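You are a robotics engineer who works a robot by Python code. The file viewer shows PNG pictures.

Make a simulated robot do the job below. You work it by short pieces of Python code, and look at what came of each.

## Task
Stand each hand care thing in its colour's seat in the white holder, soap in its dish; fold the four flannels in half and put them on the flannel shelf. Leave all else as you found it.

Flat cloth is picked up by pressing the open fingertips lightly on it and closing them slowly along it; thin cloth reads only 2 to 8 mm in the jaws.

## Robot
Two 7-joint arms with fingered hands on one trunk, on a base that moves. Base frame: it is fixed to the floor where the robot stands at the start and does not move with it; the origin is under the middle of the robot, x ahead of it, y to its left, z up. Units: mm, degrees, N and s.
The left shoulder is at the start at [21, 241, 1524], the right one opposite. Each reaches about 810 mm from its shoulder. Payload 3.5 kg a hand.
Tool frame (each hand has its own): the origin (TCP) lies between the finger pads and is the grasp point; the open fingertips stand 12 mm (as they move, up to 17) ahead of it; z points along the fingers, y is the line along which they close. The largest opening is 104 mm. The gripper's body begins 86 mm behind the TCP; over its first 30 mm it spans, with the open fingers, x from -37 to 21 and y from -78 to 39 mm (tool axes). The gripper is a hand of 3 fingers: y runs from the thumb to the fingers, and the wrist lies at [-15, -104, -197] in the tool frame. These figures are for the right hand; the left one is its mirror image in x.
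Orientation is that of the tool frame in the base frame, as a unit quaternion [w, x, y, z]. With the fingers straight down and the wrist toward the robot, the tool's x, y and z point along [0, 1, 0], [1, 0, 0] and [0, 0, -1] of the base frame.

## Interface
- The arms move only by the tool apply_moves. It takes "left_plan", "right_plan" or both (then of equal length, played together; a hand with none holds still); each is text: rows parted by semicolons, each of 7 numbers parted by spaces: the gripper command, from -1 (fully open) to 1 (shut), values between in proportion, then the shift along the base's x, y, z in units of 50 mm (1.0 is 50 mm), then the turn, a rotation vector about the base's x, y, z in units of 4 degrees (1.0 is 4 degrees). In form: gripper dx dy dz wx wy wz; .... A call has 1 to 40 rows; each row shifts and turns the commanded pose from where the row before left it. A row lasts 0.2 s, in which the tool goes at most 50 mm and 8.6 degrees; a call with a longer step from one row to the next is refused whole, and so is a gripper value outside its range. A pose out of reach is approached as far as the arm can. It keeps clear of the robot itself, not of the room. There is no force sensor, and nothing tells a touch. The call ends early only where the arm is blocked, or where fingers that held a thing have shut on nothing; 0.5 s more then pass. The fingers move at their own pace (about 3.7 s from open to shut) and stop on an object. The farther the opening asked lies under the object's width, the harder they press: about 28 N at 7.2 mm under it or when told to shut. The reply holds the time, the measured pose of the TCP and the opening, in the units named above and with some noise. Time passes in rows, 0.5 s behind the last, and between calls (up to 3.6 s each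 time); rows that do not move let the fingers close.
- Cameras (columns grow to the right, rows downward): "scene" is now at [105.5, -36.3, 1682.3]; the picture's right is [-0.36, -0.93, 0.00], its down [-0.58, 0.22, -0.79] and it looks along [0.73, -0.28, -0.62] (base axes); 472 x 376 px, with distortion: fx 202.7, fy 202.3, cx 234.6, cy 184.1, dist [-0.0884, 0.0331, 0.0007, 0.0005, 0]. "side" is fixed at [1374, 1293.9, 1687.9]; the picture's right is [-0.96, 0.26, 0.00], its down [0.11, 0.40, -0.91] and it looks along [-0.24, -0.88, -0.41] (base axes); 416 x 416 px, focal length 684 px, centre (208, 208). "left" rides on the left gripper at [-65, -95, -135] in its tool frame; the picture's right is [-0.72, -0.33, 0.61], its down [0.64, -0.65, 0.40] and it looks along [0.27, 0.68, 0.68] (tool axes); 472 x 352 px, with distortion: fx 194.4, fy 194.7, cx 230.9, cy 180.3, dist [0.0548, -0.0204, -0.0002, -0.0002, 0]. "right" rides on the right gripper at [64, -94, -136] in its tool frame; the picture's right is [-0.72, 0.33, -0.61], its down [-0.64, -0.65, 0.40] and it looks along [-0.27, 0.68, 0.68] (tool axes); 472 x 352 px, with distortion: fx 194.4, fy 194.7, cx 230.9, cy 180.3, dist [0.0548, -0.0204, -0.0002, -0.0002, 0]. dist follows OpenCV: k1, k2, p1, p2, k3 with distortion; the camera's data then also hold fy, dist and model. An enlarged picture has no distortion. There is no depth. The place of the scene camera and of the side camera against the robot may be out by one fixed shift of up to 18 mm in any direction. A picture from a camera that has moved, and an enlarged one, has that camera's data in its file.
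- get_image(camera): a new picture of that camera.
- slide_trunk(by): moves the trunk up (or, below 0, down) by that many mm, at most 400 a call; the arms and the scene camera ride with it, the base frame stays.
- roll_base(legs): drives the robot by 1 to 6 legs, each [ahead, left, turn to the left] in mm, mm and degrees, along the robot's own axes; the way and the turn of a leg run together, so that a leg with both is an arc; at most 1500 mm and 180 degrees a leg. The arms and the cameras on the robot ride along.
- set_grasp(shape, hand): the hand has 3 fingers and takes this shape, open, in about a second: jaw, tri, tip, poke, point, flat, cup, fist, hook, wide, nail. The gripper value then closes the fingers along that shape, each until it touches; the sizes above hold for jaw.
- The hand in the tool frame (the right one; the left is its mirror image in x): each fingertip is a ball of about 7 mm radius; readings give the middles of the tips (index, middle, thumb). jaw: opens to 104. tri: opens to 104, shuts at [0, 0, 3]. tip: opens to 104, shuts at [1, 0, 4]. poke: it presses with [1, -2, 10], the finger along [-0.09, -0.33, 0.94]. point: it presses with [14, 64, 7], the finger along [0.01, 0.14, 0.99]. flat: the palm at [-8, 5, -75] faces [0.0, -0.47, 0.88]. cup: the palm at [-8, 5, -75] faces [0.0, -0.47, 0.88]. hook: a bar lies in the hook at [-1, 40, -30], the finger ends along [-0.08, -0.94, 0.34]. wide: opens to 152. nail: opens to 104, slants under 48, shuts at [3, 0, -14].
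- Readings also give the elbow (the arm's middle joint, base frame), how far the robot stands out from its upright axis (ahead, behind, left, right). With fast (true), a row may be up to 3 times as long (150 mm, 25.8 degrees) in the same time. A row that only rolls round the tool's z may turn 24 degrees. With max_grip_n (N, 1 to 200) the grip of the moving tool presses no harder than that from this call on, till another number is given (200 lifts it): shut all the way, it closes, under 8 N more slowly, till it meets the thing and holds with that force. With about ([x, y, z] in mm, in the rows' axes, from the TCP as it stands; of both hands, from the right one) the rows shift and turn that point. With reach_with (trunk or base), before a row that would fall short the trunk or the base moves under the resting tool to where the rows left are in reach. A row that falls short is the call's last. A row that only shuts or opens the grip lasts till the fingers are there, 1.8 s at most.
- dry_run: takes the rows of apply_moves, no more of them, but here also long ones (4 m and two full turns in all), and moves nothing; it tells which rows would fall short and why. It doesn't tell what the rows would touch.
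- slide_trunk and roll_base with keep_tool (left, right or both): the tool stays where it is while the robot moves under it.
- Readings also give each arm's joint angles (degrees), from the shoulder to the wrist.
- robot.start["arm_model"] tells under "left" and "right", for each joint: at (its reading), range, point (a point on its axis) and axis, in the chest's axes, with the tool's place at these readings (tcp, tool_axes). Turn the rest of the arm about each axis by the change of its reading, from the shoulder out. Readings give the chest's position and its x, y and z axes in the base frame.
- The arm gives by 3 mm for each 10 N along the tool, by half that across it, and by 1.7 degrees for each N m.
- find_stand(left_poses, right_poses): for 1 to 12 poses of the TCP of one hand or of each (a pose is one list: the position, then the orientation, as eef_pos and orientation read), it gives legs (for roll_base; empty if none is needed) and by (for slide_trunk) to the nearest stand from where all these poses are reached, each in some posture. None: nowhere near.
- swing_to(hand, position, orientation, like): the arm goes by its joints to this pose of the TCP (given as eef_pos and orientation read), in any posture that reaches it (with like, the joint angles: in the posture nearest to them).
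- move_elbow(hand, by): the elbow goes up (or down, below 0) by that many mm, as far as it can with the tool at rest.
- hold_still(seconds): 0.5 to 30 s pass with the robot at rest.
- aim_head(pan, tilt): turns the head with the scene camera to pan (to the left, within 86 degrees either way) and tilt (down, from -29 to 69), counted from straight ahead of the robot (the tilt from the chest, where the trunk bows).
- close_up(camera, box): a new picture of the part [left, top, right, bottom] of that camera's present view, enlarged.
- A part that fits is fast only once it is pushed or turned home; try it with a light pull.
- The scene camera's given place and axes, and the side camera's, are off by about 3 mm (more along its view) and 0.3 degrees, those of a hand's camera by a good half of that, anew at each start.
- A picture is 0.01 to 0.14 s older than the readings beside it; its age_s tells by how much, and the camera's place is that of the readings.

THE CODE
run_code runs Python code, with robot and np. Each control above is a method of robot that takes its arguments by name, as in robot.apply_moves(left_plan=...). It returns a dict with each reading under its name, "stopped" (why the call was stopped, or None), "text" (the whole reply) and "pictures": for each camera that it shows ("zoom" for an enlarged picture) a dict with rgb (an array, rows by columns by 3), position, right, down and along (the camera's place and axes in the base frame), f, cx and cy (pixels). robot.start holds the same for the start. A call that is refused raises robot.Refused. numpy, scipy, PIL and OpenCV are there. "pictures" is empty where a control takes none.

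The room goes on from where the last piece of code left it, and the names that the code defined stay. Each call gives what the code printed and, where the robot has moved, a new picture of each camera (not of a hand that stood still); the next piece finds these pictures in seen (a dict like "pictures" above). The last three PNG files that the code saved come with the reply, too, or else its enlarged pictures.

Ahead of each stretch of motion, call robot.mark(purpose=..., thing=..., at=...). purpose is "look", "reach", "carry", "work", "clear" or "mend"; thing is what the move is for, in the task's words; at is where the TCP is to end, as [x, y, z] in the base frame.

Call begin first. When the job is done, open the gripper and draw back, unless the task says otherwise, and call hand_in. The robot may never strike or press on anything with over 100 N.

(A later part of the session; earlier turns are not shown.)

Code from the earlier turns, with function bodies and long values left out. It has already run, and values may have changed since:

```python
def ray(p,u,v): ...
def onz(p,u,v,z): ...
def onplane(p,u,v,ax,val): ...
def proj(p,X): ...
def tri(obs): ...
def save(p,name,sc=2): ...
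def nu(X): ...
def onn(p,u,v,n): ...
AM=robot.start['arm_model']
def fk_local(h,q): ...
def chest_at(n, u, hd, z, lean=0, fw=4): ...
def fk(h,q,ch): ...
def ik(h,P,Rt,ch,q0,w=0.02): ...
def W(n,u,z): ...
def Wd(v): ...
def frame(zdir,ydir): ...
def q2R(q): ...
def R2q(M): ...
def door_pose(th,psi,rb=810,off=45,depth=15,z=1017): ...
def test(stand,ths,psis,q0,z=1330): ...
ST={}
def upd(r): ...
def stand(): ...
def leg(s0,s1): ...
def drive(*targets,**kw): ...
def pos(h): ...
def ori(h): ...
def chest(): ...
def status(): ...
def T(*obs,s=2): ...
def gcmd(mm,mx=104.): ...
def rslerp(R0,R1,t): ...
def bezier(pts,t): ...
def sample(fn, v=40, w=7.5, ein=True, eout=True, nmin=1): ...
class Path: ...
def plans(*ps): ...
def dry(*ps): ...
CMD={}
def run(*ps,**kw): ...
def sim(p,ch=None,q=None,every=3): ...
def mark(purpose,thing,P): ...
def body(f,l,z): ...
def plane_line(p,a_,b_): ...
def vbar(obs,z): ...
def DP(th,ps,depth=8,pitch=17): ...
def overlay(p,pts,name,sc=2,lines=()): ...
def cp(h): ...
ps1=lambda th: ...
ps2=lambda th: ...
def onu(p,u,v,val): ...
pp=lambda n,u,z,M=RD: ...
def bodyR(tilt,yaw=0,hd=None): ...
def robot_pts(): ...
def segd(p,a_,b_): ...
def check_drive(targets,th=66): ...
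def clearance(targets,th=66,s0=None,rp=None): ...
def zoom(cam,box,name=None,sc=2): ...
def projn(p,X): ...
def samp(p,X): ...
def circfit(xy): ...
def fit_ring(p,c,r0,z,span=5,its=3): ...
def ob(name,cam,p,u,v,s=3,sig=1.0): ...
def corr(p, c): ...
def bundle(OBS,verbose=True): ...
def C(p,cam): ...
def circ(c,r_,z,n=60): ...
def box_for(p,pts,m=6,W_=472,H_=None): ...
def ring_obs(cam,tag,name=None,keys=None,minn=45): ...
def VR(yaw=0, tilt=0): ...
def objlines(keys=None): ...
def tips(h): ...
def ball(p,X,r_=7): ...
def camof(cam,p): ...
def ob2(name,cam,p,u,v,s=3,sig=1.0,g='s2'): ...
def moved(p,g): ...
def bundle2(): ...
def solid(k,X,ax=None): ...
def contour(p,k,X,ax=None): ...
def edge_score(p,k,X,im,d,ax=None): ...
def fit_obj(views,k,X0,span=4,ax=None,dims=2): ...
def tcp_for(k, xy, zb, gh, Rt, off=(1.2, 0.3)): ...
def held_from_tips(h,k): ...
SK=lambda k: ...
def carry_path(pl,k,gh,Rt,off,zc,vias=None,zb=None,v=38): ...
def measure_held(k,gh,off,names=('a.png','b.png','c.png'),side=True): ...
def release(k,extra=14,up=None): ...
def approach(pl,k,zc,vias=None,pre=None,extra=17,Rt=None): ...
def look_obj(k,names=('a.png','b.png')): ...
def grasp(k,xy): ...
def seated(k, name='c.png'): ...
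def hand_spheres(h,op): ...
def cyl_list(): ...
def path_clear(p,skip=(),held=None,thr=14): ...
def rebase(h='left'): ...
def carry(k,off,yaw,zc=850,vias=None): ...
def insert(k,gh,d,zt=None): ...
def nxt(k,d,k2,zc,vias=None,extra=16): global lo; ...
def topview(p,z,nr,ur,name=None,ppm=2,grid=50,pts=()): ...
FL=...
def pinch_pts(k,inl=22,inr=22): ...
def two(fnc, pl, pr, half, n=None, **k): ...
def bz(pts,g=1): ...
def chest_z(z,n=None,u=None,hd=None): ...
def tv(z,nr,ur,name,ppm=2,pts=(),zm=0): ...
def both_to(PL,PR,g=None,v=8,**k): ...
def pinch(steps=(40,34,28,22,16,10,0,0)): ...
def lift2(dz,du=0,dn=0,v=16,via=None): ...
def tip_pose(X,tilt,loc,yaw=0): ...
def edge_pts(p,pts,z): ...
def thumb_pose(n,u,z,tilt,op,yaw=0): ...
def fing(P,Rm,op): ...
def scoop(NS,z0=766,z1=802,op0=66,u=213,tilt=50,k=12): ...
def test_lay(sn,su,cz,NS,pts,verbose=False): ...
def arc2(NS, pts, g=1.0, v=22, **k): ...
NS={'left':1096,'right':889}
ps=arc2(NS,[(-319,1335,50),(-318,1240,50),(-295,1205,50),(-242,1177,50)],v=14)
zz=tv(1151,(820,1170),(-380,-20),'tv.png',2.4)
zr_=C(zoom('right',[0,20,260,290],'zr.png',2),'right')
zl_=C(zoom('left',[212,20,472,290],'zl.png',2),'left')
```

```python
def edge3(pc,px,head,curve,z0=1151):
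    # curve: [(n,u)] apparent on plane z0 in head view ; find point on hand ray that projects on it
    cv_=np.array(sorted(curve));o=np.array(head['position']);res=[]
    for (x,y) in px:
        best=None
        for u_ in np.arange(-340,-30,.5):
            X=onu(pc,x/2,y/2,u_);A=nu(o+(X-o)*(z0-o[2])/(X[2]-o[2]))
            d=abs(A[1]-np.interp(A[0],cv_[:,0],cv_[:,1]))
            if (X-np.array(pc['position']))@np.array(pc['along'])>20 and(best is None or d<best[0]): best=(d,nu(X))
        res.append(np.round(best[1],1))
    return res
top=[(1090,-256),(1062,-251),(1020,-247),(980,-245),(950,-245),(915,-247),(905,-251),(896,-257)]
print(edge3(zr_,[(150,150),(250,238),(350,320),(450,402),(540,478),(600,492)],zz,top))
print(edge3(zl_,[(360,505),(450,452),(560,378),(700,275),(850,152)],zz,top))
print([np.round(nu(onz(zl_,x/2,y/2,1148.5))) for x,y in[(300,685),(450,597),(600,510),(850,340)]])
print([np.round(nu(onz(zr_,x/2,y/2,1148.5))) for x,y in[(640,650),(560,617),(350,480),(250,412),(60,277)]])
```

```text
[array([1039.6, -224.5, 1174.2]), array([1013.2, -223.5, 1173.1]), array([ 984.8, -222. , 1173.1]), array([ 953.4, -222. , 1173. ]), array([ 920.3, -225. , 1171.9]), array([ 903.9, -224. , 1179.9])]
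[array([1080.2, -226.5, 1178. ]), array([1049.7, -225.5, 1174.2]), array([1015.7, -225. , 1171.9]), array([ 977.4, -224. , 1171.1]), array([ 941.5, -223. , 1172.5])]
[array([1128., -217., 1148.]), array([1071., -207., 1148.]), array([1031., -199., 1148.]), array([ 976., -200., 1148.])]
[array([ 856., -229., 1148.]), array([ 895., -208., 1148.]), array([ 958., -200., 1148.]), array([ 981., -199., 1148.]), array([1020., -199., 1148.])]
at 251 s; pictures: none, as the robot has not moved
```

```python
def lean_of(cz):
    # chest lean/offset as seen so far
    return None
try: print(LEANS)
except Exception as e: print('no table')
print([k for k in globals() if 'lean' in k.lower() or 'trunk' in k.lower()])
print(robot.start.keys())
print(robot.start['text'][:3000] if 'text' in robot.start else '')
```

```text
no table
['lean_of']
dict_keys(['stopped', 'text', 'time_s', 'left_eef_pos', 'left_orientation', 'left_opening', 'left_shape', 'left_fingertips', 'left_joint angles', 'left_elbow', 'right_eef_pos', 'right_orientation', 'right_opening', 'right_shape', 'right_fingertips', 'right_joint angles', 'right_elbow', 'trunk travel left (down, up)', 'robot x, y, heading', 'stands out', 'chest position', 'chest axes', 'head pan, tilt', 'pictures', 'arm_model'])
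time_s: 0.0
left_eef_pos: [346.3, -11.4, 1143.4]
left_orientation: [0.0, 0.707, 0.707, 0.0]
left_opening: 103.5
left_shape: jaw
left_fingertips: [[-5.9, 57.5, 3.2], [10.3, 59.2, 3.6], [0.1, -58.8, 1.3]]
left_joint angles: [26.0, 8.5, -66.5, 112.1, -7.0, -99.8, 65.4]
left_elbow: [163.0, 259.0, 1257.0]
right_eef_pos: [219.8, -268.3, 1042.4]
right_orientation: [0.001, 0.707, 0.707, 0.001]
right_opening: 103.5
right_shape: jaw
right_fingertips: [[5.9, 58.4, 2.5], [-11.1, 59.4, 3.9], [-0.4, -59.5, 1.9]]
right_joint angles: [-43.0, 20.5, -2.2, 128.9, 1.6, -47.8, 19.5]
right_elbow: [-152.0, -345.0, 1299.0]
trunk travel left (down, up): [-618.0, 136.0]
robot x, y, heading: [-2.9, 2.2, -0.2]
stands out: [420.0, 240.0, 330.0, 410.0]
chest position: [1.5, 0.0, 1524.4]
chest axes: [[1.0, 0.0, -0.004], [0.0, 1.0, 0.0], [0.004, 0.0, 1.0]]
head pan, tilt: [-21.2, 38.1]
at 251 s; pictures: none, as the robot has not moved
```

```python
def chest_m(n,u,cz):
    ln=max(0,(1292-cz)*0.117);return chest_at(n,u,-90,cz,ln,4+310*np.sin(np.radians(ln)))
Q0={'left':[13,28,-74,95,-78,-70,110],'right':[-1,19,-53,94,-92,-55,107]}
def test_pts(ch,NS,pts,verbose=False,yaw={'left':0,'right':0},Q=None):
    out=[]
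    for h,n_ in NS.items():
        q=np.array((Q or Q0)[h],float);worst=0;mm=1e9;rg=np.array(AM[h]['range']);dm=[];emin=1e9
        for (u_,z_,tl) in pts:
            for _ in range(3): q,e,er=ik(h,W(n_,u_,z_),VR(yaw[h],tl),ch,q)
            worst=max(worst,e+er*4);m=np.minimum(q-rg[:,0],rg[:,1]-q).min();mm=min(mm,m)
            pp=fk(h,q,ch)[2];dm.append(np.linalg.norm(pp[5]-pp[1]));emin=min(emin,nu(pp[3])[0])
            if verbose: print(h,(u_,z_,tl),np.round(q),'e %.0f'%e,'elb',np.round(nu(pp[3])),'wr',np.round(nu(pp[5])),'d %.0f'%dm[-1])
        out.append((round(worst),round(mm),round(min(dm)),round(max(dm)),round(emin)))
    return out
pts=[(210,811,50),(190,799,50),(235,805,48),(170,825,35),(50,822,35),(-140,822,35)]
for su in(480,510,540,570,600):
    for cz in(1130,1190,1240,1290):
        print(su,cz,test_pts(chest_m(975,su,cz),{'left':1063,'right':862},pts))
```

```text
480 1130 [(9, 3, 249, 384, 1297), (23, 3, 249, 376, 587)]
480 1190 [(0, 13, 294, 446, 1294), (0, 11, 283, 439, 597)]
480 1240 [(0, 25, 345, 500, 1271), (0, 23, 335, 494, 602)]
480 1290 [(0, 29, 398, 557, 1221), (0, 30, 390, 551, 614)]
510 1130 [(9, 3, 249, 408, 1291), (23, 3, 249, 400, 591)]
510 1190 [(0, 14, 298, 469, 1282), (0, 12, 288, 462, 601)]
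510 1240 [(0, 26, 351, 523, 1253), (0, 24, 342, 517, 607)]
510 1290 [(0, 21, 405, 578, 1177), (0, 24, 398, 573, 619)]
540 1130 [(4, 3, 249, 432, 1283), (19, 3, 249, 425, 597)]
540 1190 [(0, 16, 305, 492, 1269), (0, 13, 295, 486, 606)]
540 1240 [(0, 29, 359, 546, 1231), (0, 26, 350, 540, 612)]
540 1290 [(21, 9, 415, 583, 1147), (15, 9, 407, 583, 625)]
570 1130 [(0, 4, 252, 457, 1272), (10, 3, 249, 450, 604)]
570 1190 [(0, 18, 315, 517, 1252), (0, 16, 304, 511, 611)]
570 1240 [(0, 24, 370, 569, 1198), (0, 26, 361, 564, 617)]
570 1290 [(47, 9, 426, 583, 1151), (41, 9, 419, 583, 631)]
600 1130 [(0, 6, 263, 483, 1261), (0, 3, 251, 476, 609)]
600 1190 [(0, 21, 327, 542, 1230), (0, 18, 317, 536, 616)]
600 1240 [(12, 9, 382, 583, 1146), (6, 9, 374, 583, 623)]
600 1290 [(72, 9, 440, 583, 1154), (66, 9, 432, 583, 638)]
at 251 s; pictures: none, as the robot has not moved
```

```python
def rel_dry(ch,NS,pts,yaw={'left':0,'right':0}):
    c0,C0=chest();ps=[]
    for h,n_ in NS.items():
        p=Path(h)
        for (u_,z_,tl) in pts:
            P=c0+C0@ch[1].T@(W(n_,u_,z_)-ch[0]);Rm=C0@ch[1].T@VR(yaw[h],tl)
            p.to(P,Rm,v=60,w=8,ein=False,eout=False)
        ps.append(p)
    return dry(*ps)
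for su,cz in((520,1260),(540,1240),(500,1270)):
    print('---',su,cz)
    rel_dry(chest_m(975,su,cz),{'left':1076,'right':875},[(-140,822,35),(170,822,35),(240,812,45),(189,799,50),(210,811,50)])
```

```text
--- 520 1260
12 rows: every row is in reach
left fingertips at the last pose, as now bent (base frame): [[1075.0, -136.0, 1098.0], [1090.0, -139.0, 1098.0], [1082.0, -130.0, 1087.0]]
right fingertips at the last pose, as now bent (base frame): [[891.0, -98.0, 1098.0], [872.0, -97.0, 1097.0], [886.0, -90.0, 1087.0]]
--- 540 1240
12 rows: every row is in reach
left fingertips at the last pose, as now bent (base frame): [[1070.0, -158.0, 1131.0], [1086.0, -161.0, 1131.0], [1077.0, -152.0, 1121.0]]
right fingertips at the last pose, as now bent (base frame): [[886.0, -121.0, 1132.0], [867.0, -119.0, 1131.0], [881.0, -113.0, 1120.0]]
--- 500 1270
12 rows: every row is in reach
left fingertips at the last pose, as now bent (base frame): [[1080.0, -115.0, 1081.0], [1095.0, -118.0, 1081.0], [1087.0, -108.0, 1070.0]]
right fingertips at the last pose, as now bent (base frame): [[896.0, -77.0, 1081.0], [877.0, -76.0, 1081.0], [891.0, -69.0, 1070.0]]
at 251 s; pictures: scene, side
```

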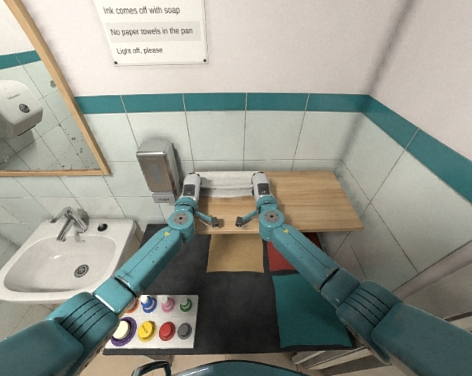

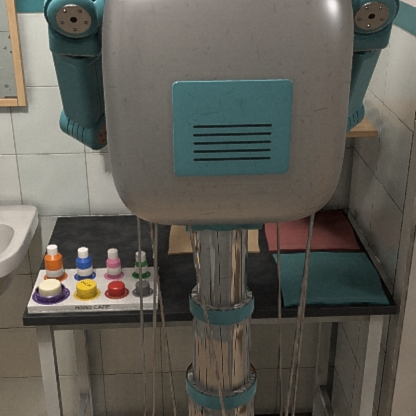

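```python
def release(NS,du,zf=1174,op=24,out=None):
    a_=[];b_=[]
    for h in NS:
        p=cp(h);P0=nu(p.P0);d=du[h] if isinstance(du,dict) else du
        p.to(W(NS[h],P0[1]+d,zf),v=7)
        a_.append(p)
    return a_
def open_out(hs,op=24,tilt=50,back=48,to=None,v=16,rise=2):
    ps=[]
    for h in hs:
        p=cp(h);Rm=p.R0;th=p.P0+Rm@np.array([0,-10.5,4.5])
        for o in np.linspace(0,op,5)[1:]:
            p.L.append((th-Rm@np.array([0,-(o/2+9),4]),Rm,gcmd(o)))
        p.wait(1);E=p.end[0]
        if to is None: p.to(E+W(0,back,rise),v=v)
        else: p.to(to[h][0],to[h][1],via=[E+W(0,back*.7,0),E+W(0,back*1.5,rise)],v=v,rt=(.5,1))
        ps.append(p)
    return ps
ps=release(NS,16)
mark('work','white flannel',ps[0].end[0]);run(*ps)
ps=open_out(NS,to={'left':(W(1068,-122,1222),VR(0,38)),'right':(W(866,-122,1222),VR(0,38))})
for P,Rm,g in ps[0].L: print(np.round(nu(P)),end=' ')
[path_clear(p) for p in ps]
mark('clear','white flannel',ps[0].end[0]);r=run(*ps)
zz=tv(1155,(820,1170),(-380,-20),'tv.png',2.4)
```

```text
left 4 rows; at [1095.5 -226.3 1174. ] err [-0.5 -0.3  0. ] rot err 0.1 open 0.0
right 4 rows; at [ 888.9 -226.5 1174. ] err [-0.1 -0.5  0. ] rot err 0.2 open 0.0
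[1096. -227. 1175.] [1096. -229. 1177.] [1096. -231. 1179.] [1096. -233. 1182.] [1096. -233. 1182.] [1096. -225. 1182.] [1096. -211. 1182.] [1095. -196. 1184.] [1093. -182. 1187.] [1090. -169. 1191.] [1086. -156. 1197.] [1081. -144. 1204.] [1076. -134. 1212.] [1071. -126. 1218.] [1068. -122. 1222.] clearance {'shelf': 6}
clearance {'shelf': 6}
left 15 rows; at [1067.8 -122.3 1221.7] err [-0.2 -0.3 -0.3] rot err 0.1 open 25.7
right 15 rows; at [ 866.5 -123.1 1222.5] err [ 0.5 -1.1  0.5] rot err 0.4 open 23.7
at 255 s; pictures: scene, right, left, side, tv.png
```

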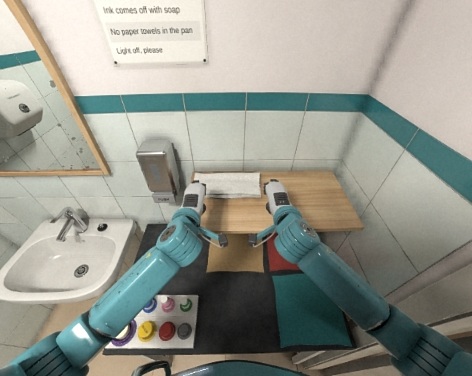

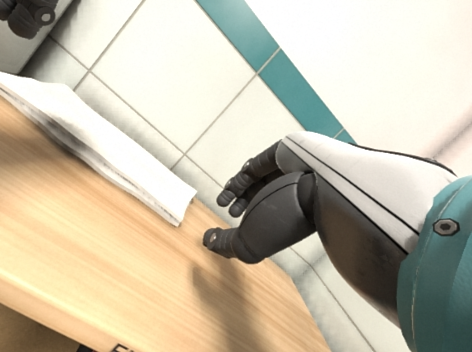

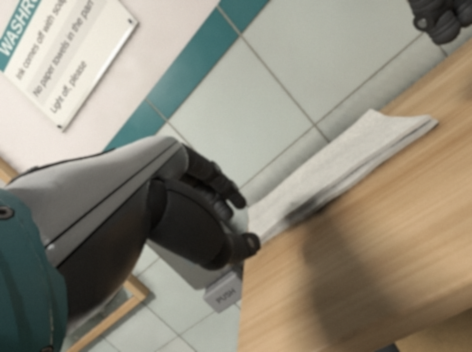

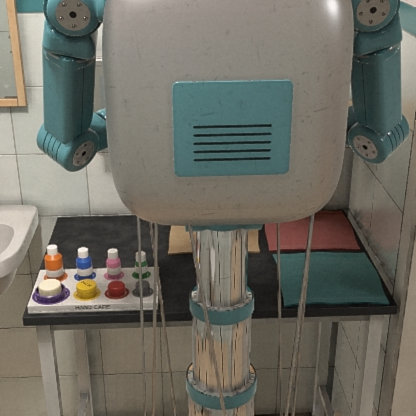

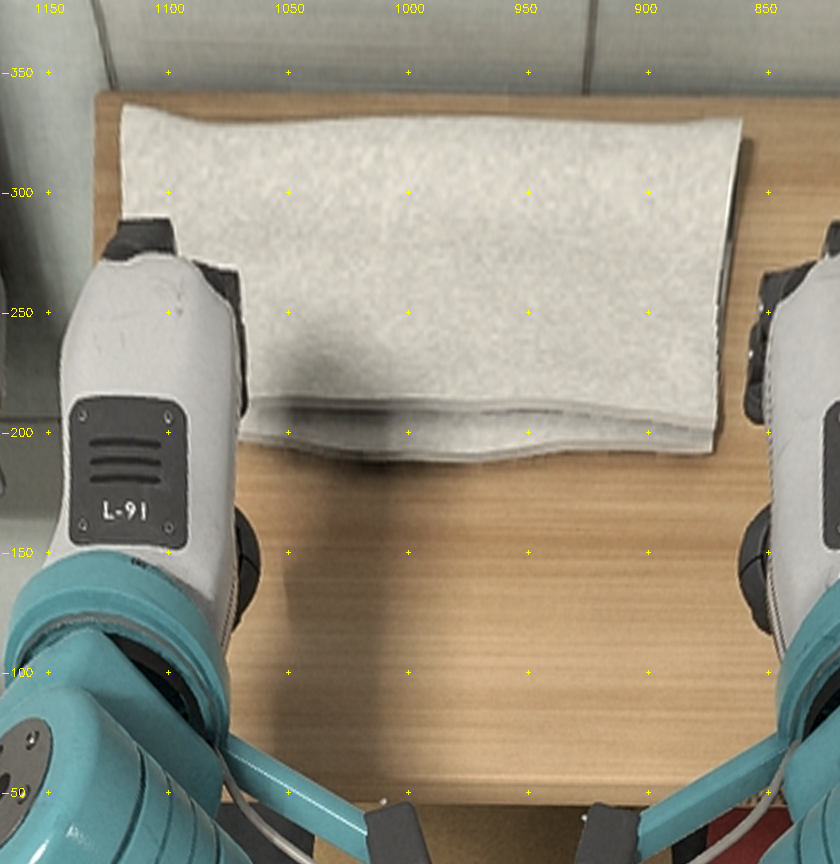

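```python
mark('reach','tan flannel',pos('left')+W(0,113,0))
drive((980,523,-90));status()
zz=tv(1155,(820,1170),(-380,-20),'tv.png',2.4)
```

```text
legs [[-114.3, -3.9, 0.0]]
stand [979.9 525.3 -90.1]
t 256.9 stand [979.9 525.3 -90.1] chest [ 980.1  517.8 1527.4] lean 0.3 out [560.0, 240.0, 360.0, 390.0] trunk [-621.0, 133.0]
left [1062.5   -8.4 1221.2] z [ -0. -62. -79.] y [ -0. -79.  62.] open 25.7 q [17.6, 13.1, -42.5, 105.5, -34.8, -57.2, 55.5] elbow [1270.3  389.  1249. ]
right [ 861.    -7.8 1221.4] z [  0. -61. -79.] y [  0. -79.  61.] open 23.7 q [16.1, 18.7, -39.7, 108.7, -30.7, -55.2, 55.0] elbow [ 660.7  397.5 1253. ]
at 257 s; pictures: scene, right, left, side, tv.png
```

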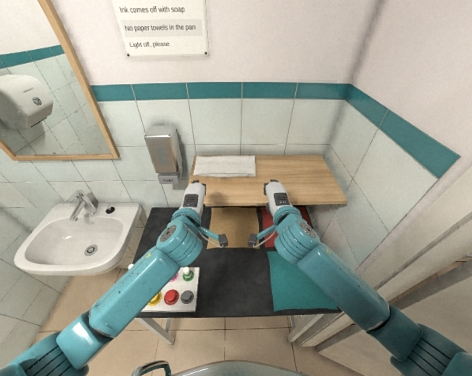

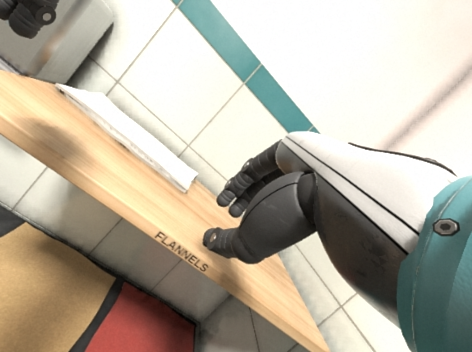

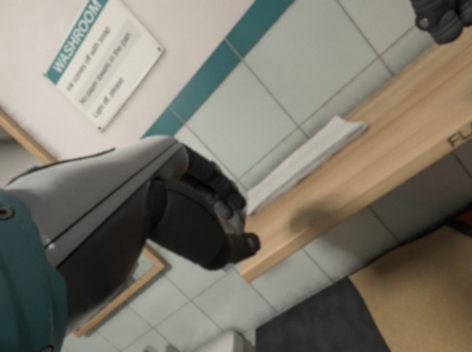

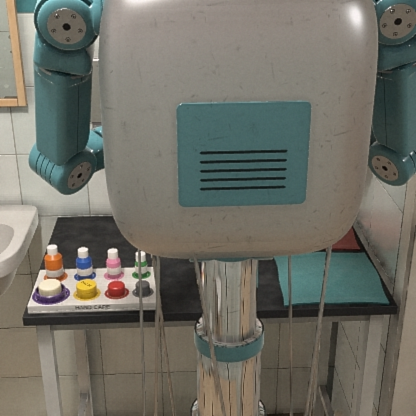

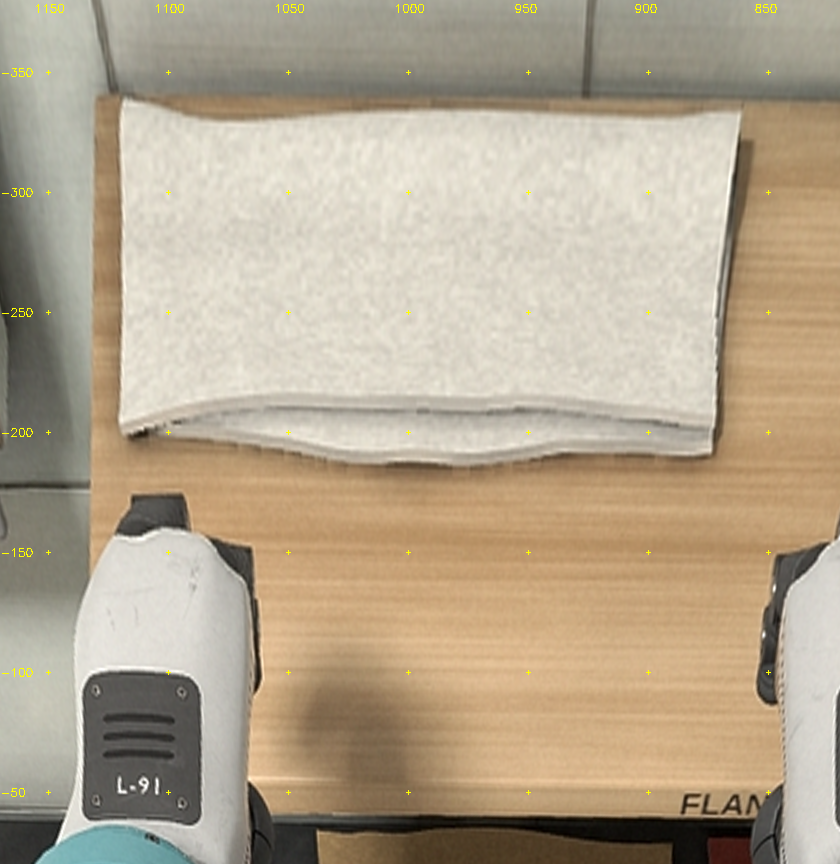

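```python
mark('reach','tan flannel',pos('left')+[0,0,-270])
upd(robot.slide_trunk(by=-270));status()
zz=tv(805,(780,1140),(-350,0),'tv.png',2.4,pts=FL['tan'])
```

```text
t 260.7 stand [979.8 525.6 -90.1] chest [ 980.1  488.2 1257.1] lean 5.2 out [560.0, 240.0, 360.0, 300.0] trunk [-351.0, 403.0]
left [1062.3   -7.1  952.7] z [ -0. -62. -79.] y [ -0. -79.  62.] open 25.7 q [17.7, 13.7, -42.7, 111.9, -37.0, -59.5, 54.1] elbow [1272.7  382.3  969. ]
right [860.7  -6.6 952.8] z [  0. -62. -79.] y [  0. -79.  62.] open 23.7 q [4.6, -0.1, -21.1, 115.2, -29.6, -44.7, 27.3] elbow [750.1 443.8 953. ]
at 261 s; pictures: scene, right, left, side, tv.png
```

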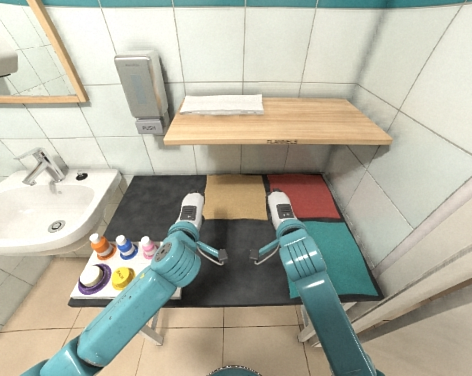

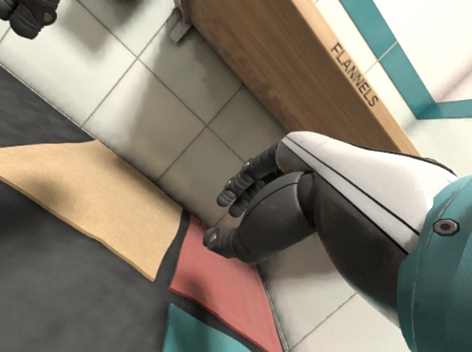

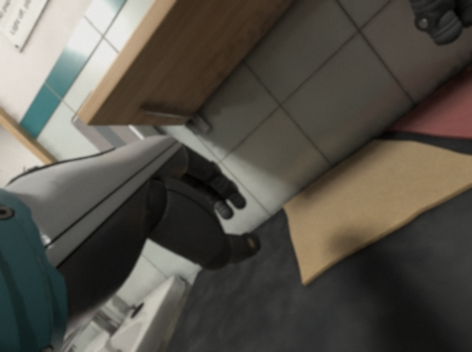

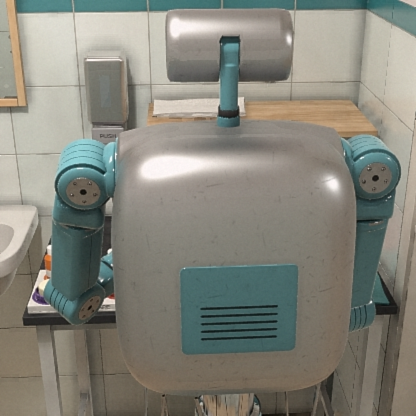

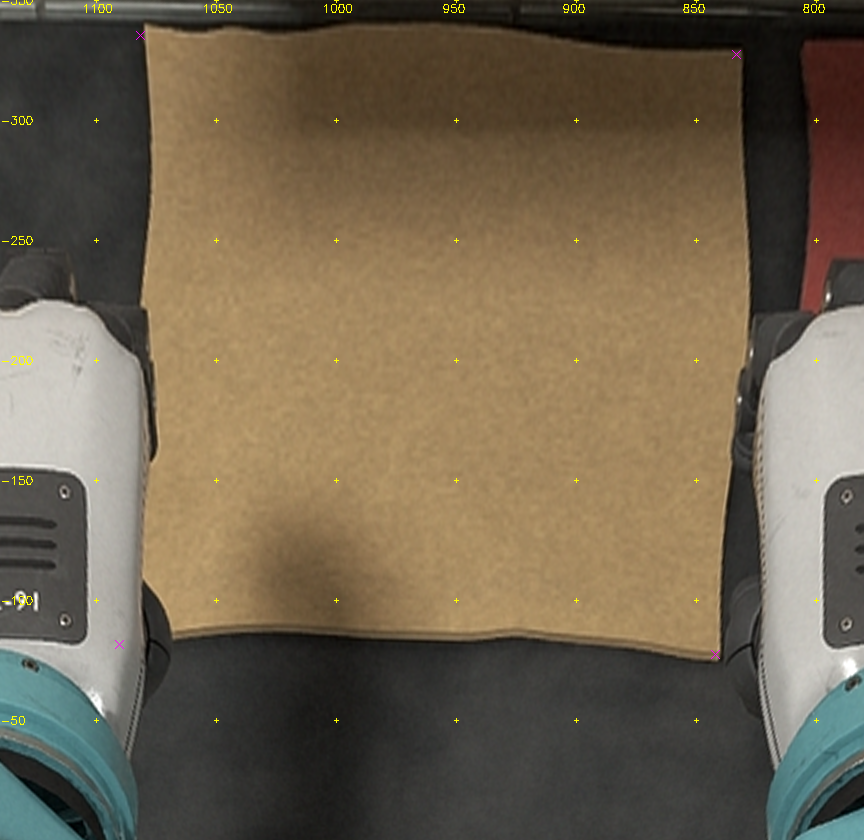

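```python
rebase('left');rebase('right')
def TH_(h): return np.array(ST[h+'_fingertips'][2],float)*[0,1,0]+[0,0,3.3]
TD=36
pr={'left':(1060,-130),'right':(871,-125)}
ps=[]
for h in pr:
    p=cp(h);P,Rm=tip_pose((*pr[h],809.5),TD,TH_(h))
    p.to(P,Rm,via=[P+W(0,35,95),P+W(0,0,45)],v=22,rt=(0,.7));ps.append(p)
ps2=[]
for p,h,du in zip(ps,pr,(318,313)):
    q=Path(h,*p.end);q.to(q.P0+W(-2,du,0),v=20);ps2.append(q)
full=[]
for p,q,n_ in zip(ps,ps2,(1066,863)):
    f=cp(p.h);f.L=p.L+q.L
    P1,R1=thumb_pose(n_,262,766,50,66);P2,_=thumb_pose(n_,213,766,50,66)
    f.to(P1,R1,via=[f.end[0]+W(0,30,25)],v=20).to(P2,v=20);full.append(f)
dry(*full);[path_clear(p) for p in full]
for p in full: sim(p,chest(),every=6)
```

```text
39 rows: every row is in reach
left fingertips at the last pose, as now bent (base frame): [[1074.0, -47.0, 810.0], [1090.0, -51.0, 811.0], [1085.0, -23.0, 781.0]]
right fingertips at the last pose, as now bent (base frame): [[886.0, -7.0, 810.0], [869.0, -4.0, 810.0], [885.0, 19.0, 781.0]]
clearance {'greencap': 29}
clearance {}
0 [1062.1  -17.8  949.1] [ 19.  13. -42. 109. -37. -58.  55.] e 0 0 elb [1270.  376.  971.] wr [1077.  186. 1041.]
6 [1060.2 -121.6  884.6] [ 32.   6. -40.  74. -40. -40.  65.] e 0 0 elb [1231.  311.  996.] wr [1075.   79.  981.]
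12 [1059.8 -115.2  824.2] [ 31.   3. -40.  62. -54. -33.  81.] e 0 0 elb [1216.  316.  993.] wr [1075.   85.  922.]
18 [1059.1   -1.3  824.2] [ 12.  10. -43.  90. -55. -44.  75.] e 0 0 elb [1255.  409.  960.] wr [1074.  199.  922.]
24 [1058.4  112.6  824.2] [ -4.  16. -47. 106. -66. -50.  78.] e 0 0 elb [1281.  497.  960.] wr [1073.  313.  922.]
30 [1059.2  197.6  832.3] [-15.  20. -54. 110. -86. -56.  92.] e 0 0 elb [1304.  553.  977.] wr [1074.  407.  911.]
36 [1066.   210.9  799.1] [ -12.   21.  -59.   95. -102.  -64.  112.] e 0 0 elb [1304.  540.  973.] wr [1081.  429.  846.]
38 [1066.   189.5  799.1] [ -10.   20.  -58.   94. -100.  -62.  112.] e 0 0 elb [1301.  529.  970.] wr [1081.  408.  846.]
0 [861.8 -17.  949. ] [  6.  -1. -21. 113. -30. -44.  28.] e 0 0 elb [753. 436. 954.] wr [ 847.  187. 1040.]
6 [ 870.2 -116.9  883.2] [ 22.  -6. -15.  78. -35. -28.  36.] e 0 0 elb [778. 353. 978.] wr [855.  84. 980.]
12 [ 870.8 -108.   823.6] [ 21. -11.  -6.  67. -51. -15.  44.] e 0 0 elb [802. 361. 979.] wr [856.  92. 922.]
18 [870.   11.3 823.6] [ -3.  -8. -14.  94. -48. -20.  40.] e 0 0 elb [789. 481. 957.] wr [855. 212. 922.]
24 [869.3 130.5 823.6] [-27. -13. -13. 110. -57. -11.  41.] e 0 0 elb [812. 599. 992.] wr [854. 331. 922.]
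30 [866.6 213.5 825.7] [-43. -20.  -6. 109. -24.  20.   3.] e 0 0 elb [ 846.  660. 1046.] wr [851. 427. 892.]
36 [863.  196.6 799.1] [-36. -20.  -2.  97. -21.  30.   2.] e 0 0 elb [ 842.  632. 1022.] wr [848. 415. 846.]
38 [863.  189.5 799.1] [-35. -20.  -2.  97. -21.  30.   2.] e 0 0 elb [ 842.  628. 1019.] wr [848. 408. 846.]
at 261 s; pictures: scene, side
```

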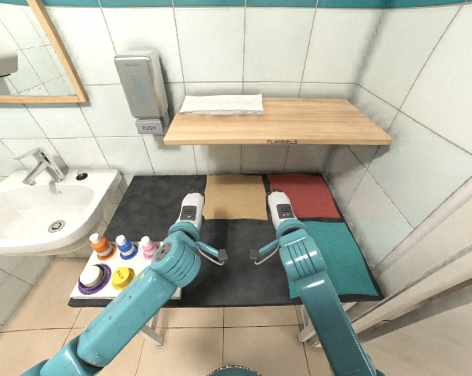

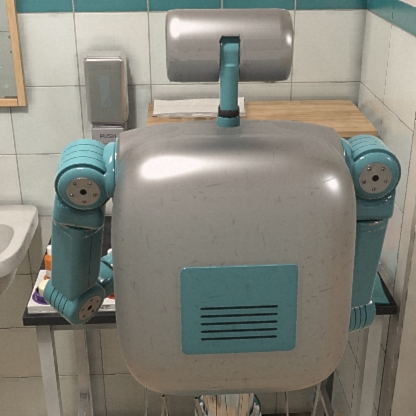

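```python
mark('reach','tan flannel',ps[0].end[0]);r=run(*ps)
err={h:(pos(h)-CMD[h][0])[2] for h in pr};print(err,ST['left_fingertips'],ST['right_fingertips'])
if not r.get('stopped') and all(.3<e<4 for e in err.values()):
    mark('carry','tan flannel',ps2[0].end[0]);r=run(*ps2)
    zz=tv(805,(780,1140),(-80,280),'tv.png',2.4)
status()
```

```text
left 11 rows; at [1060.  -144.1  824.2] err [-0.   0.6 -0. ] rot err 0.3 open 25.7
right 11 rows; at [ 871.7 -138.6  824. ] err [0.7 0.2 0.4] rot err 0.3 open 23.9
{'left': np.float64(-0.019353753432937992), 'right': np.float64(0.42721002408870845)} [[-6.0, 18.6, 3.9], [10.8, 20.5, 4.5], [0.5, -19.0, 3.1]] [[6.2, 19.2, 3.4], [-11.1, 19.3, 4.3], [-1.3, -18.3, 2.0]]
t 263.3 stand [979.9 525.6 -90.1] chest [ 980.1  489.1 1257.3] lean 5.1 out [700.0, 240.0, 300.0, 300.0] trunk [-351.0, 403.0]
left [1060.  -144.1  824.2] z [  1. -59. -81.] y [ -0. -81.  59.] open 25.7 q [37.9, 0.3, -41.7, 50.0, -57.6, -30.6, 87.7] elbow [1202.7  287.  1013. ]
right [ 871.7 -138.6  824. ] z [  0. -59. -81.] y [  0. -81.  59.] open 23.9 q [32.0, 0.3, -29.1, 56.1, -56.9, -24.1, 75.5] elbow [751.6 309.2 997. ]
at 263 s; pictures: scene, right, left, side
```

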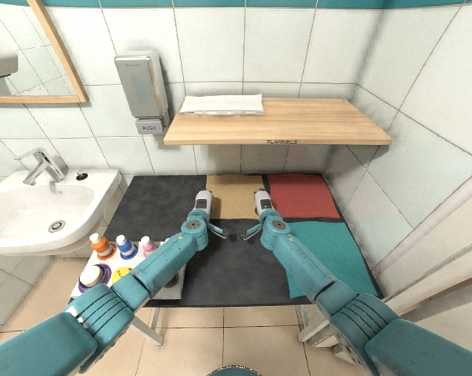

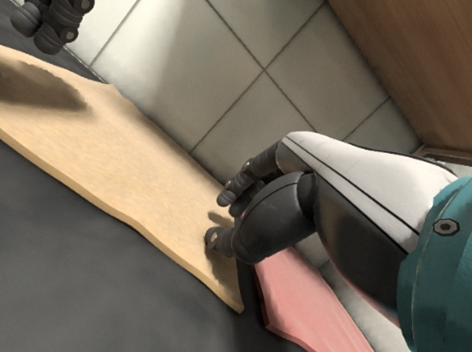

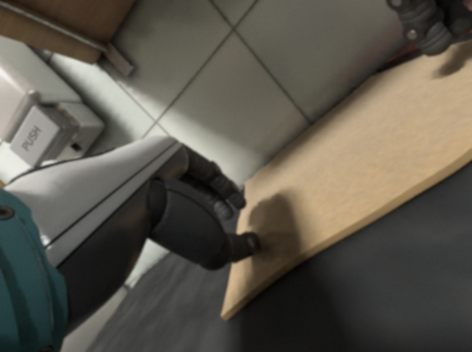

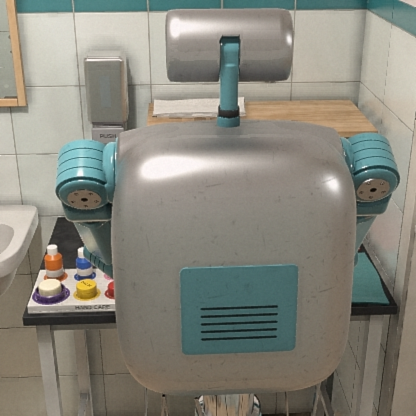

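```python
a_,b_=cp('left'),cp('right')
for p,dz in((a_,-1.3),(b_,-.8)):
    p.to(p.P0+W(0,90,dz),via=[p.P0+W(0,5,dz*1.3)],v=20)
mark('carry','tan flannel',a_.end[0]);r=run(a_,b_)
print(ST['left_fingertips'],ST['right_fingertips'])
zz=tv(805,(780,1140),(-300,60),'tv.png',2.4)
```

```text
left 6 rows; at [1059.8  -55.4  823.7] err [-0.2 -0.8  0.8] rot err 0.2 open 25.5
right 6 rows; at [871.6 -51.3 824.5] err [ 0.6 -2.6  1.7] rot err 0.4 open 22.9
[[-6.0, 18.6, 3.9], [10.8, 20.5, 4.5], [0.5, -19.0, 3.1]] [[6.2, 19.2, 3.4], [-11.1, 19.3, 4.3], [1.2, -18.3, 3.0]]
at 265 s; pictures: scene, right, left, side, tv.png
```

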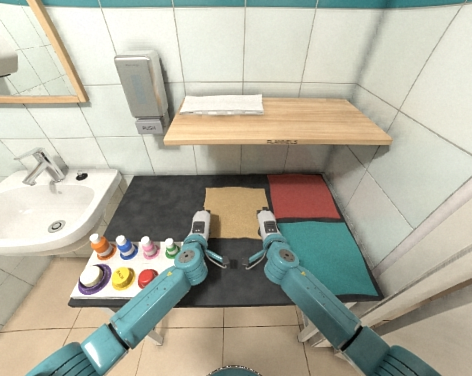

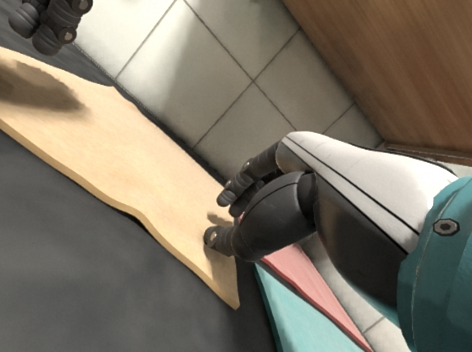

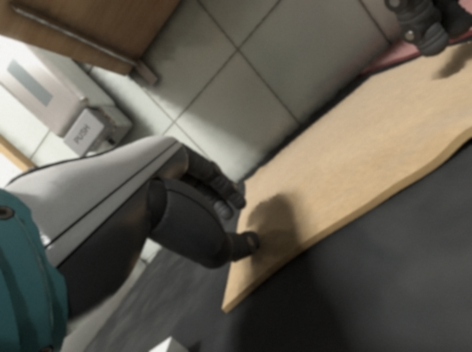

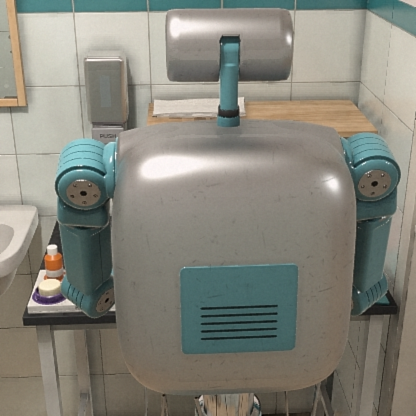

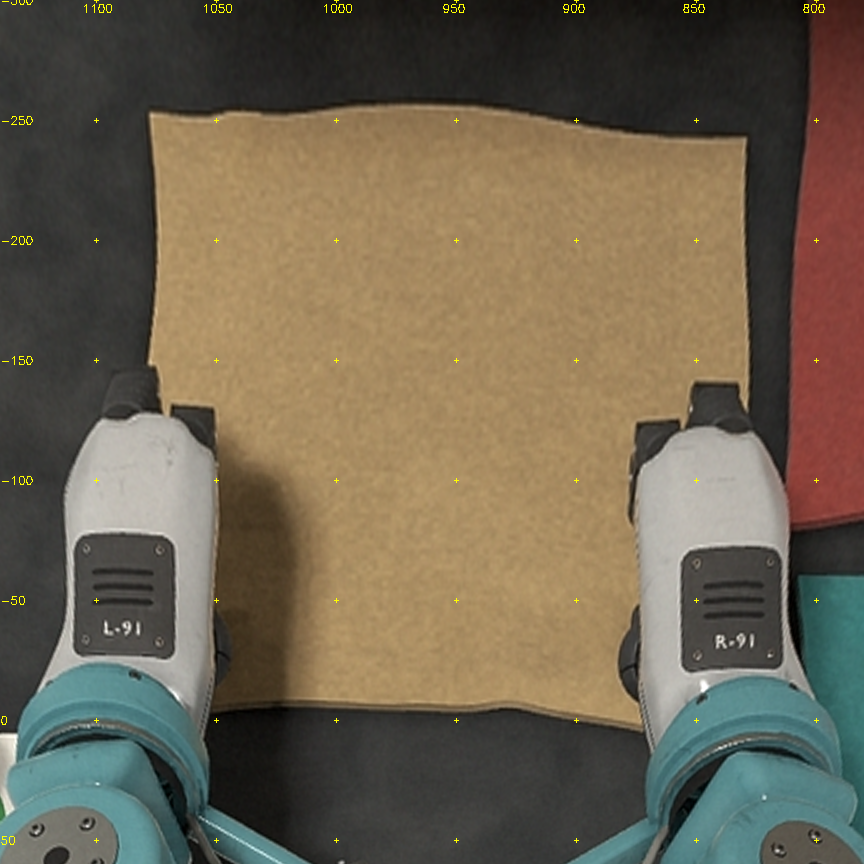

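```python
a_,b_=cp('left'),cp('right')
a_.to(a_.P0+W(3,234,0),v=22);b_.to(b_.P0+W(3,227,.5),v=22*227/234)
print(len(a_.L),len(b_.L))
mark('carry','tan flannel',a_.end[0]);r=run(a_,b_)
print(ST['left_fingertips'],ST['right_fingertips']);status()
zz=tv(805,(780,1140),(-60,280),'tv.png',2.4)
```

```text
12 12
left 12 rows; at [1063.   176.7  824.8] err [ 0.  -2.6  1.9] rot err 0.4 open 25.2
right 12 rows; at [874.2 174.6 825.2] err [ 0.2 -3.7  1.9] rot err 0.6 open 25.7
[[-6.0, 18.6, 3.9], [10.8, 20.5, 4.5], [-0.2, -19.9, 3.2]] [[6.2, 19.2, 3.4], [-11.1, 19.3, 4.3], [-0.1, -20.1, 2.1]]
t 267.9 stand [979.8 525.5 -90.1] chest [ 980.   487.5 1257.1] lean 5.2 out [380.0, 240.0, 390.0, 390.0] trunk [-351.0, 403.0]
left [1063.   176.7  824.8] z [  0. -59. -80.] y [ -0. -80.  59.] open 25.2 q [-12.2, 19.9, -51.5, 111.7, -74.6, -54.6, 83.6] elbow [1302.6  537.7  971.9]
right [874.2 174.6 825.2] z [  0. -59. -80.] y [  1. -80.  59.] open 25.7 q [-17.9, 19.3, -43.1, 113.7, -75.4, -46.7, 82.2] elbow [658.9 562.6 979. ]
at 268 s; pictures: scene, right, left, side, tv.png
```

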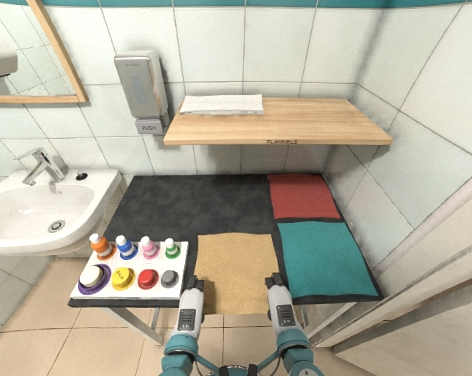

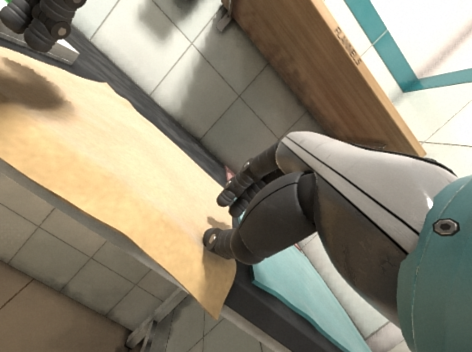

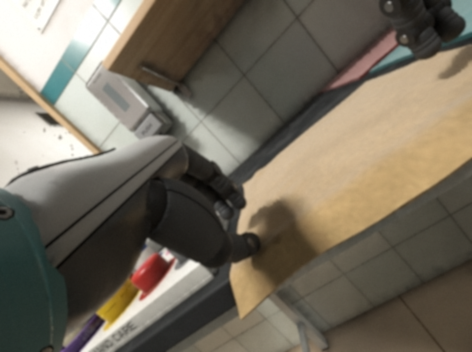

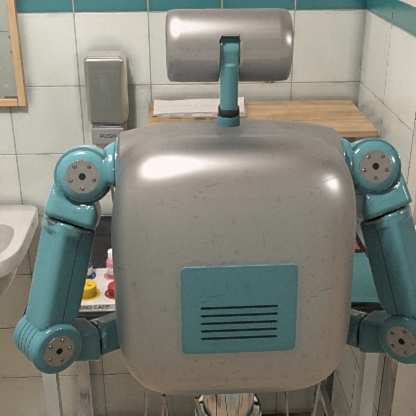

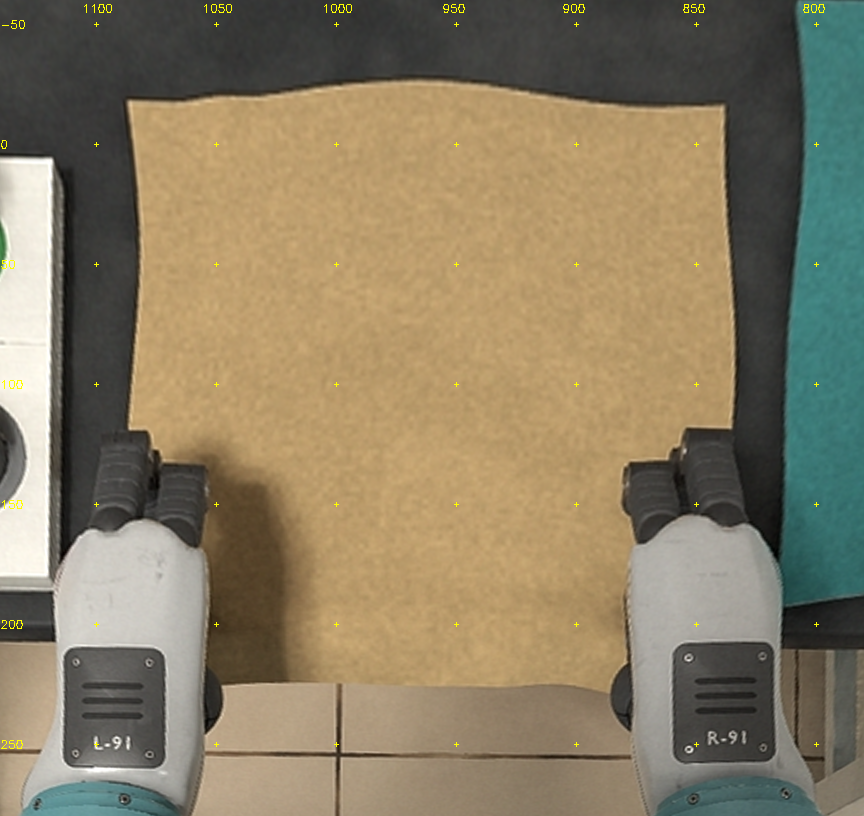

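```python
pl_=C(seen['left'],'left');pr_=C(seen['right'],'right')
for z in(780,788,795,803):
    print(z,'L',[np.round(nu(onz(pl_,u,v,z))) for u,v in[(241,318),(280,285),(330,250),(400,210),(470,163)]])
    print(z,'R',[np.round(nu(onz(pr_,u,v,z))) for u,v in[(218,319),(190,297),(125,238),(60,198),(2,162)]])
print('Lside',[np.round(nu(onz(pl_,u,v,805))) for u,v in[(229,277),(231,268)]],'Rside',[np.round(nu(onz(pr_,u,v,805))) for u,v in[(236,276),(236,265)]])
```

```text
780 L [array([1101.,  218.,  780.]), array([1062.,  211.,  780.]), array([1018.,  208.,  780.]), array([970., 211., 780.]), array([927., 208., 780.])]
780 R [array([840., 224., 780.]), array([867., 221., 780.]), array([927., 208., 780.]), array([972., 209., 780.]), array([1005.,  211.,  780.])]
788 L [array([1093.,  227.,  788.]), array([1057.,  221.,  788.]), array([1016.,  218.,  788.]), array([972., 220., 788.]), array([933., 218., 788.])]
788 R [array([848., 233., 788.]), array([873., 230., 788.]), array([928., 218., 788.]), array([970., 220., 788.]), array([1000.,  221.,  788.])]
795 L [array([1086.,  235.,  795.]), array([1053.,  229.,  795.]), array([1015.,  227.,  795.]), array([974., 229., 795.]), array([938., 227., 795.])]
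795 R [array([855., 241., 795.]), array([878., 238., 795.]), array([929., 227., 795.]), array([967., 229., 795.]), array([995., 230., 795.])]
803 L [array([1078.,  244.,  803.]), array([1048.,  239.,  803.]), array([1014.,  237.,  803.]), array([977., 238., 803.]), array([944., 237., 803.])]
803 R [array([863., 250., 803.]), array([884., 248., 803.]), array([930., 238., 803.]), array([964., 239., 803.]), array([989., 240., 803.])]
Lside [array([1092.,  206.,  805.]), array([1091.,  196.,  805.])] Rside [array([843., 207., 805.]), array([841., 192., 805.])]
at 268 s; pictures: none, as the robot has not moved
```

```python
def loop_under(NS,t0,z0=767,op1=66,tilt=50,ub=275):
    ps=[]
    for h,n1 in NS.items():
        p=cp(h);op0=-2*TH_(h)[1]-15;T0=nu(p.P0+p.R0@TH_(h))
        cps=[(T0[1],T0[2]),(T0[1]+3,T0[2]+32),(ub,835),(ub+22,z0-6),(250,z0),(213,z0)]
        def f(t,cps=cps,T0=T0,n1=n1,op0=op0):
            x=bezier(cps,t);s=np.clip((t-.08)/.55,0,1);op=op0+(op1-op0)*s;tl=t0+(tilt-t0)*s
            P,Rm=thumb_pose(T0[0]+(n1-T0[0])*s,x[0],x[1],tl,op);return P,Rm,gcmd(op)
        p.fn(f,v=10,w=4);ps.append(p)
    return ps
NS={'left':1069,'right':865}
ps=loop_under(NS,36)
for P,Rm,g in ps[0].L:
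    op=(1-g)*52;print(np.round(nu(P)[1:]),'th',np.round(nu(P+Rm@[0,-op/2-7.5,3.3])[1:]),'fi',np.round(fing(P,Rm,op)[1:]),round(op))
dry(*ps)
```

```text
[181. 828.] th [195. 814.] fi [162. 836.] 25
[187. 836.] th [201. 821.] fi [168. 844.] 26
[195. 841.] th [211. 824.] fi [174. 851.] 31
[204. 843.] th [222. 824.] fi [182. 855.] 36
[214. 842.] th [233. 822.] fi [191. 857.] 40
[223. 840.] th [243. 817.] fi [199. 856.] 45
[232. 835.] th [252. 810.] fi [206. 854.] 50
[239. 828.] th [260. 800.] fi [211. 850.] 56
[241. 819.] th [264. 788.] fi [213. 845.] 63
[237. 811.] th [261. 777.] fi [208. 838.] 66
[230. 805.] th [253. 772.] fi [201. 832.] 66
[220. 802.] th [244. 769.] fi [191. 829.] 66
[211. 800.] th [234. 767.] fi [182. 828.] 66
[201. 800.] th [225. 767.] fi [172. 828.] 66
[193. 800.] th [217. 767.] fi [164. 828.] 66
[189. 800.] th [213. 767.] fi [160. 828.] 66
16 rows: every row is in reach
left fingertips at the last pose, as now bent (base frame): [[1076.0, -47.0, 811.0], [1093.0, -51.0, 812.0], [1087.0, -23.0, 782.0]]
right fingertips at the last pose, as now bent (base frame): [[888.0, -8.0, 810.0], [872.0, -5.0, 811.0], [888.0, 18.0, 781.0]]
at 268 s; pictures: scene, side
```

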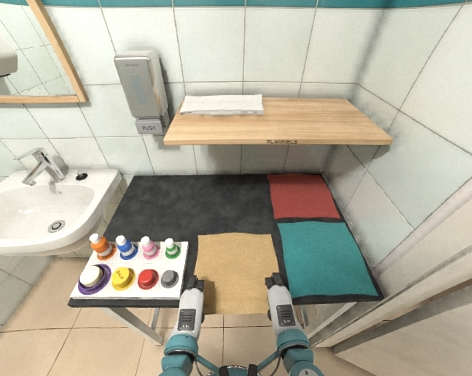

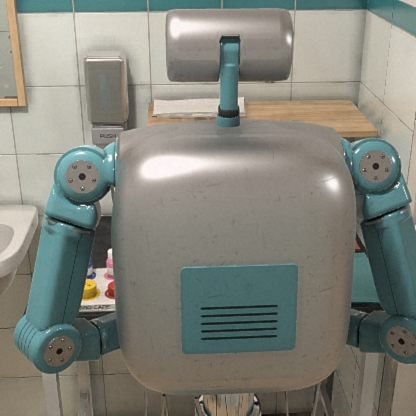

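```python
mark('reach','tan flannel',ps[0].end[0]);r=run(*ps,max_grip_n=15)
zl_=zoom('left',[170,130,330,290],'zl.png',1);zr_=zoom('right',[142,130,302,290],'zr.png',1)
zz=tv(805,(780,1140),(-60,280),'tv.png',2.4)
```

```text
left 16 rows; at [1069.   188.6  799.1] err [ 0.  -0.9 -1. ] rot err 0.2 open 64.7
right 16 rows; at [865.3 189.  798.5] err [ 0.3 -0.5 -1.6] rot err 0.4 open 64.5
at 272 s; pictures: scene, right, left, side, zl.png, zr.png, tv.png
```

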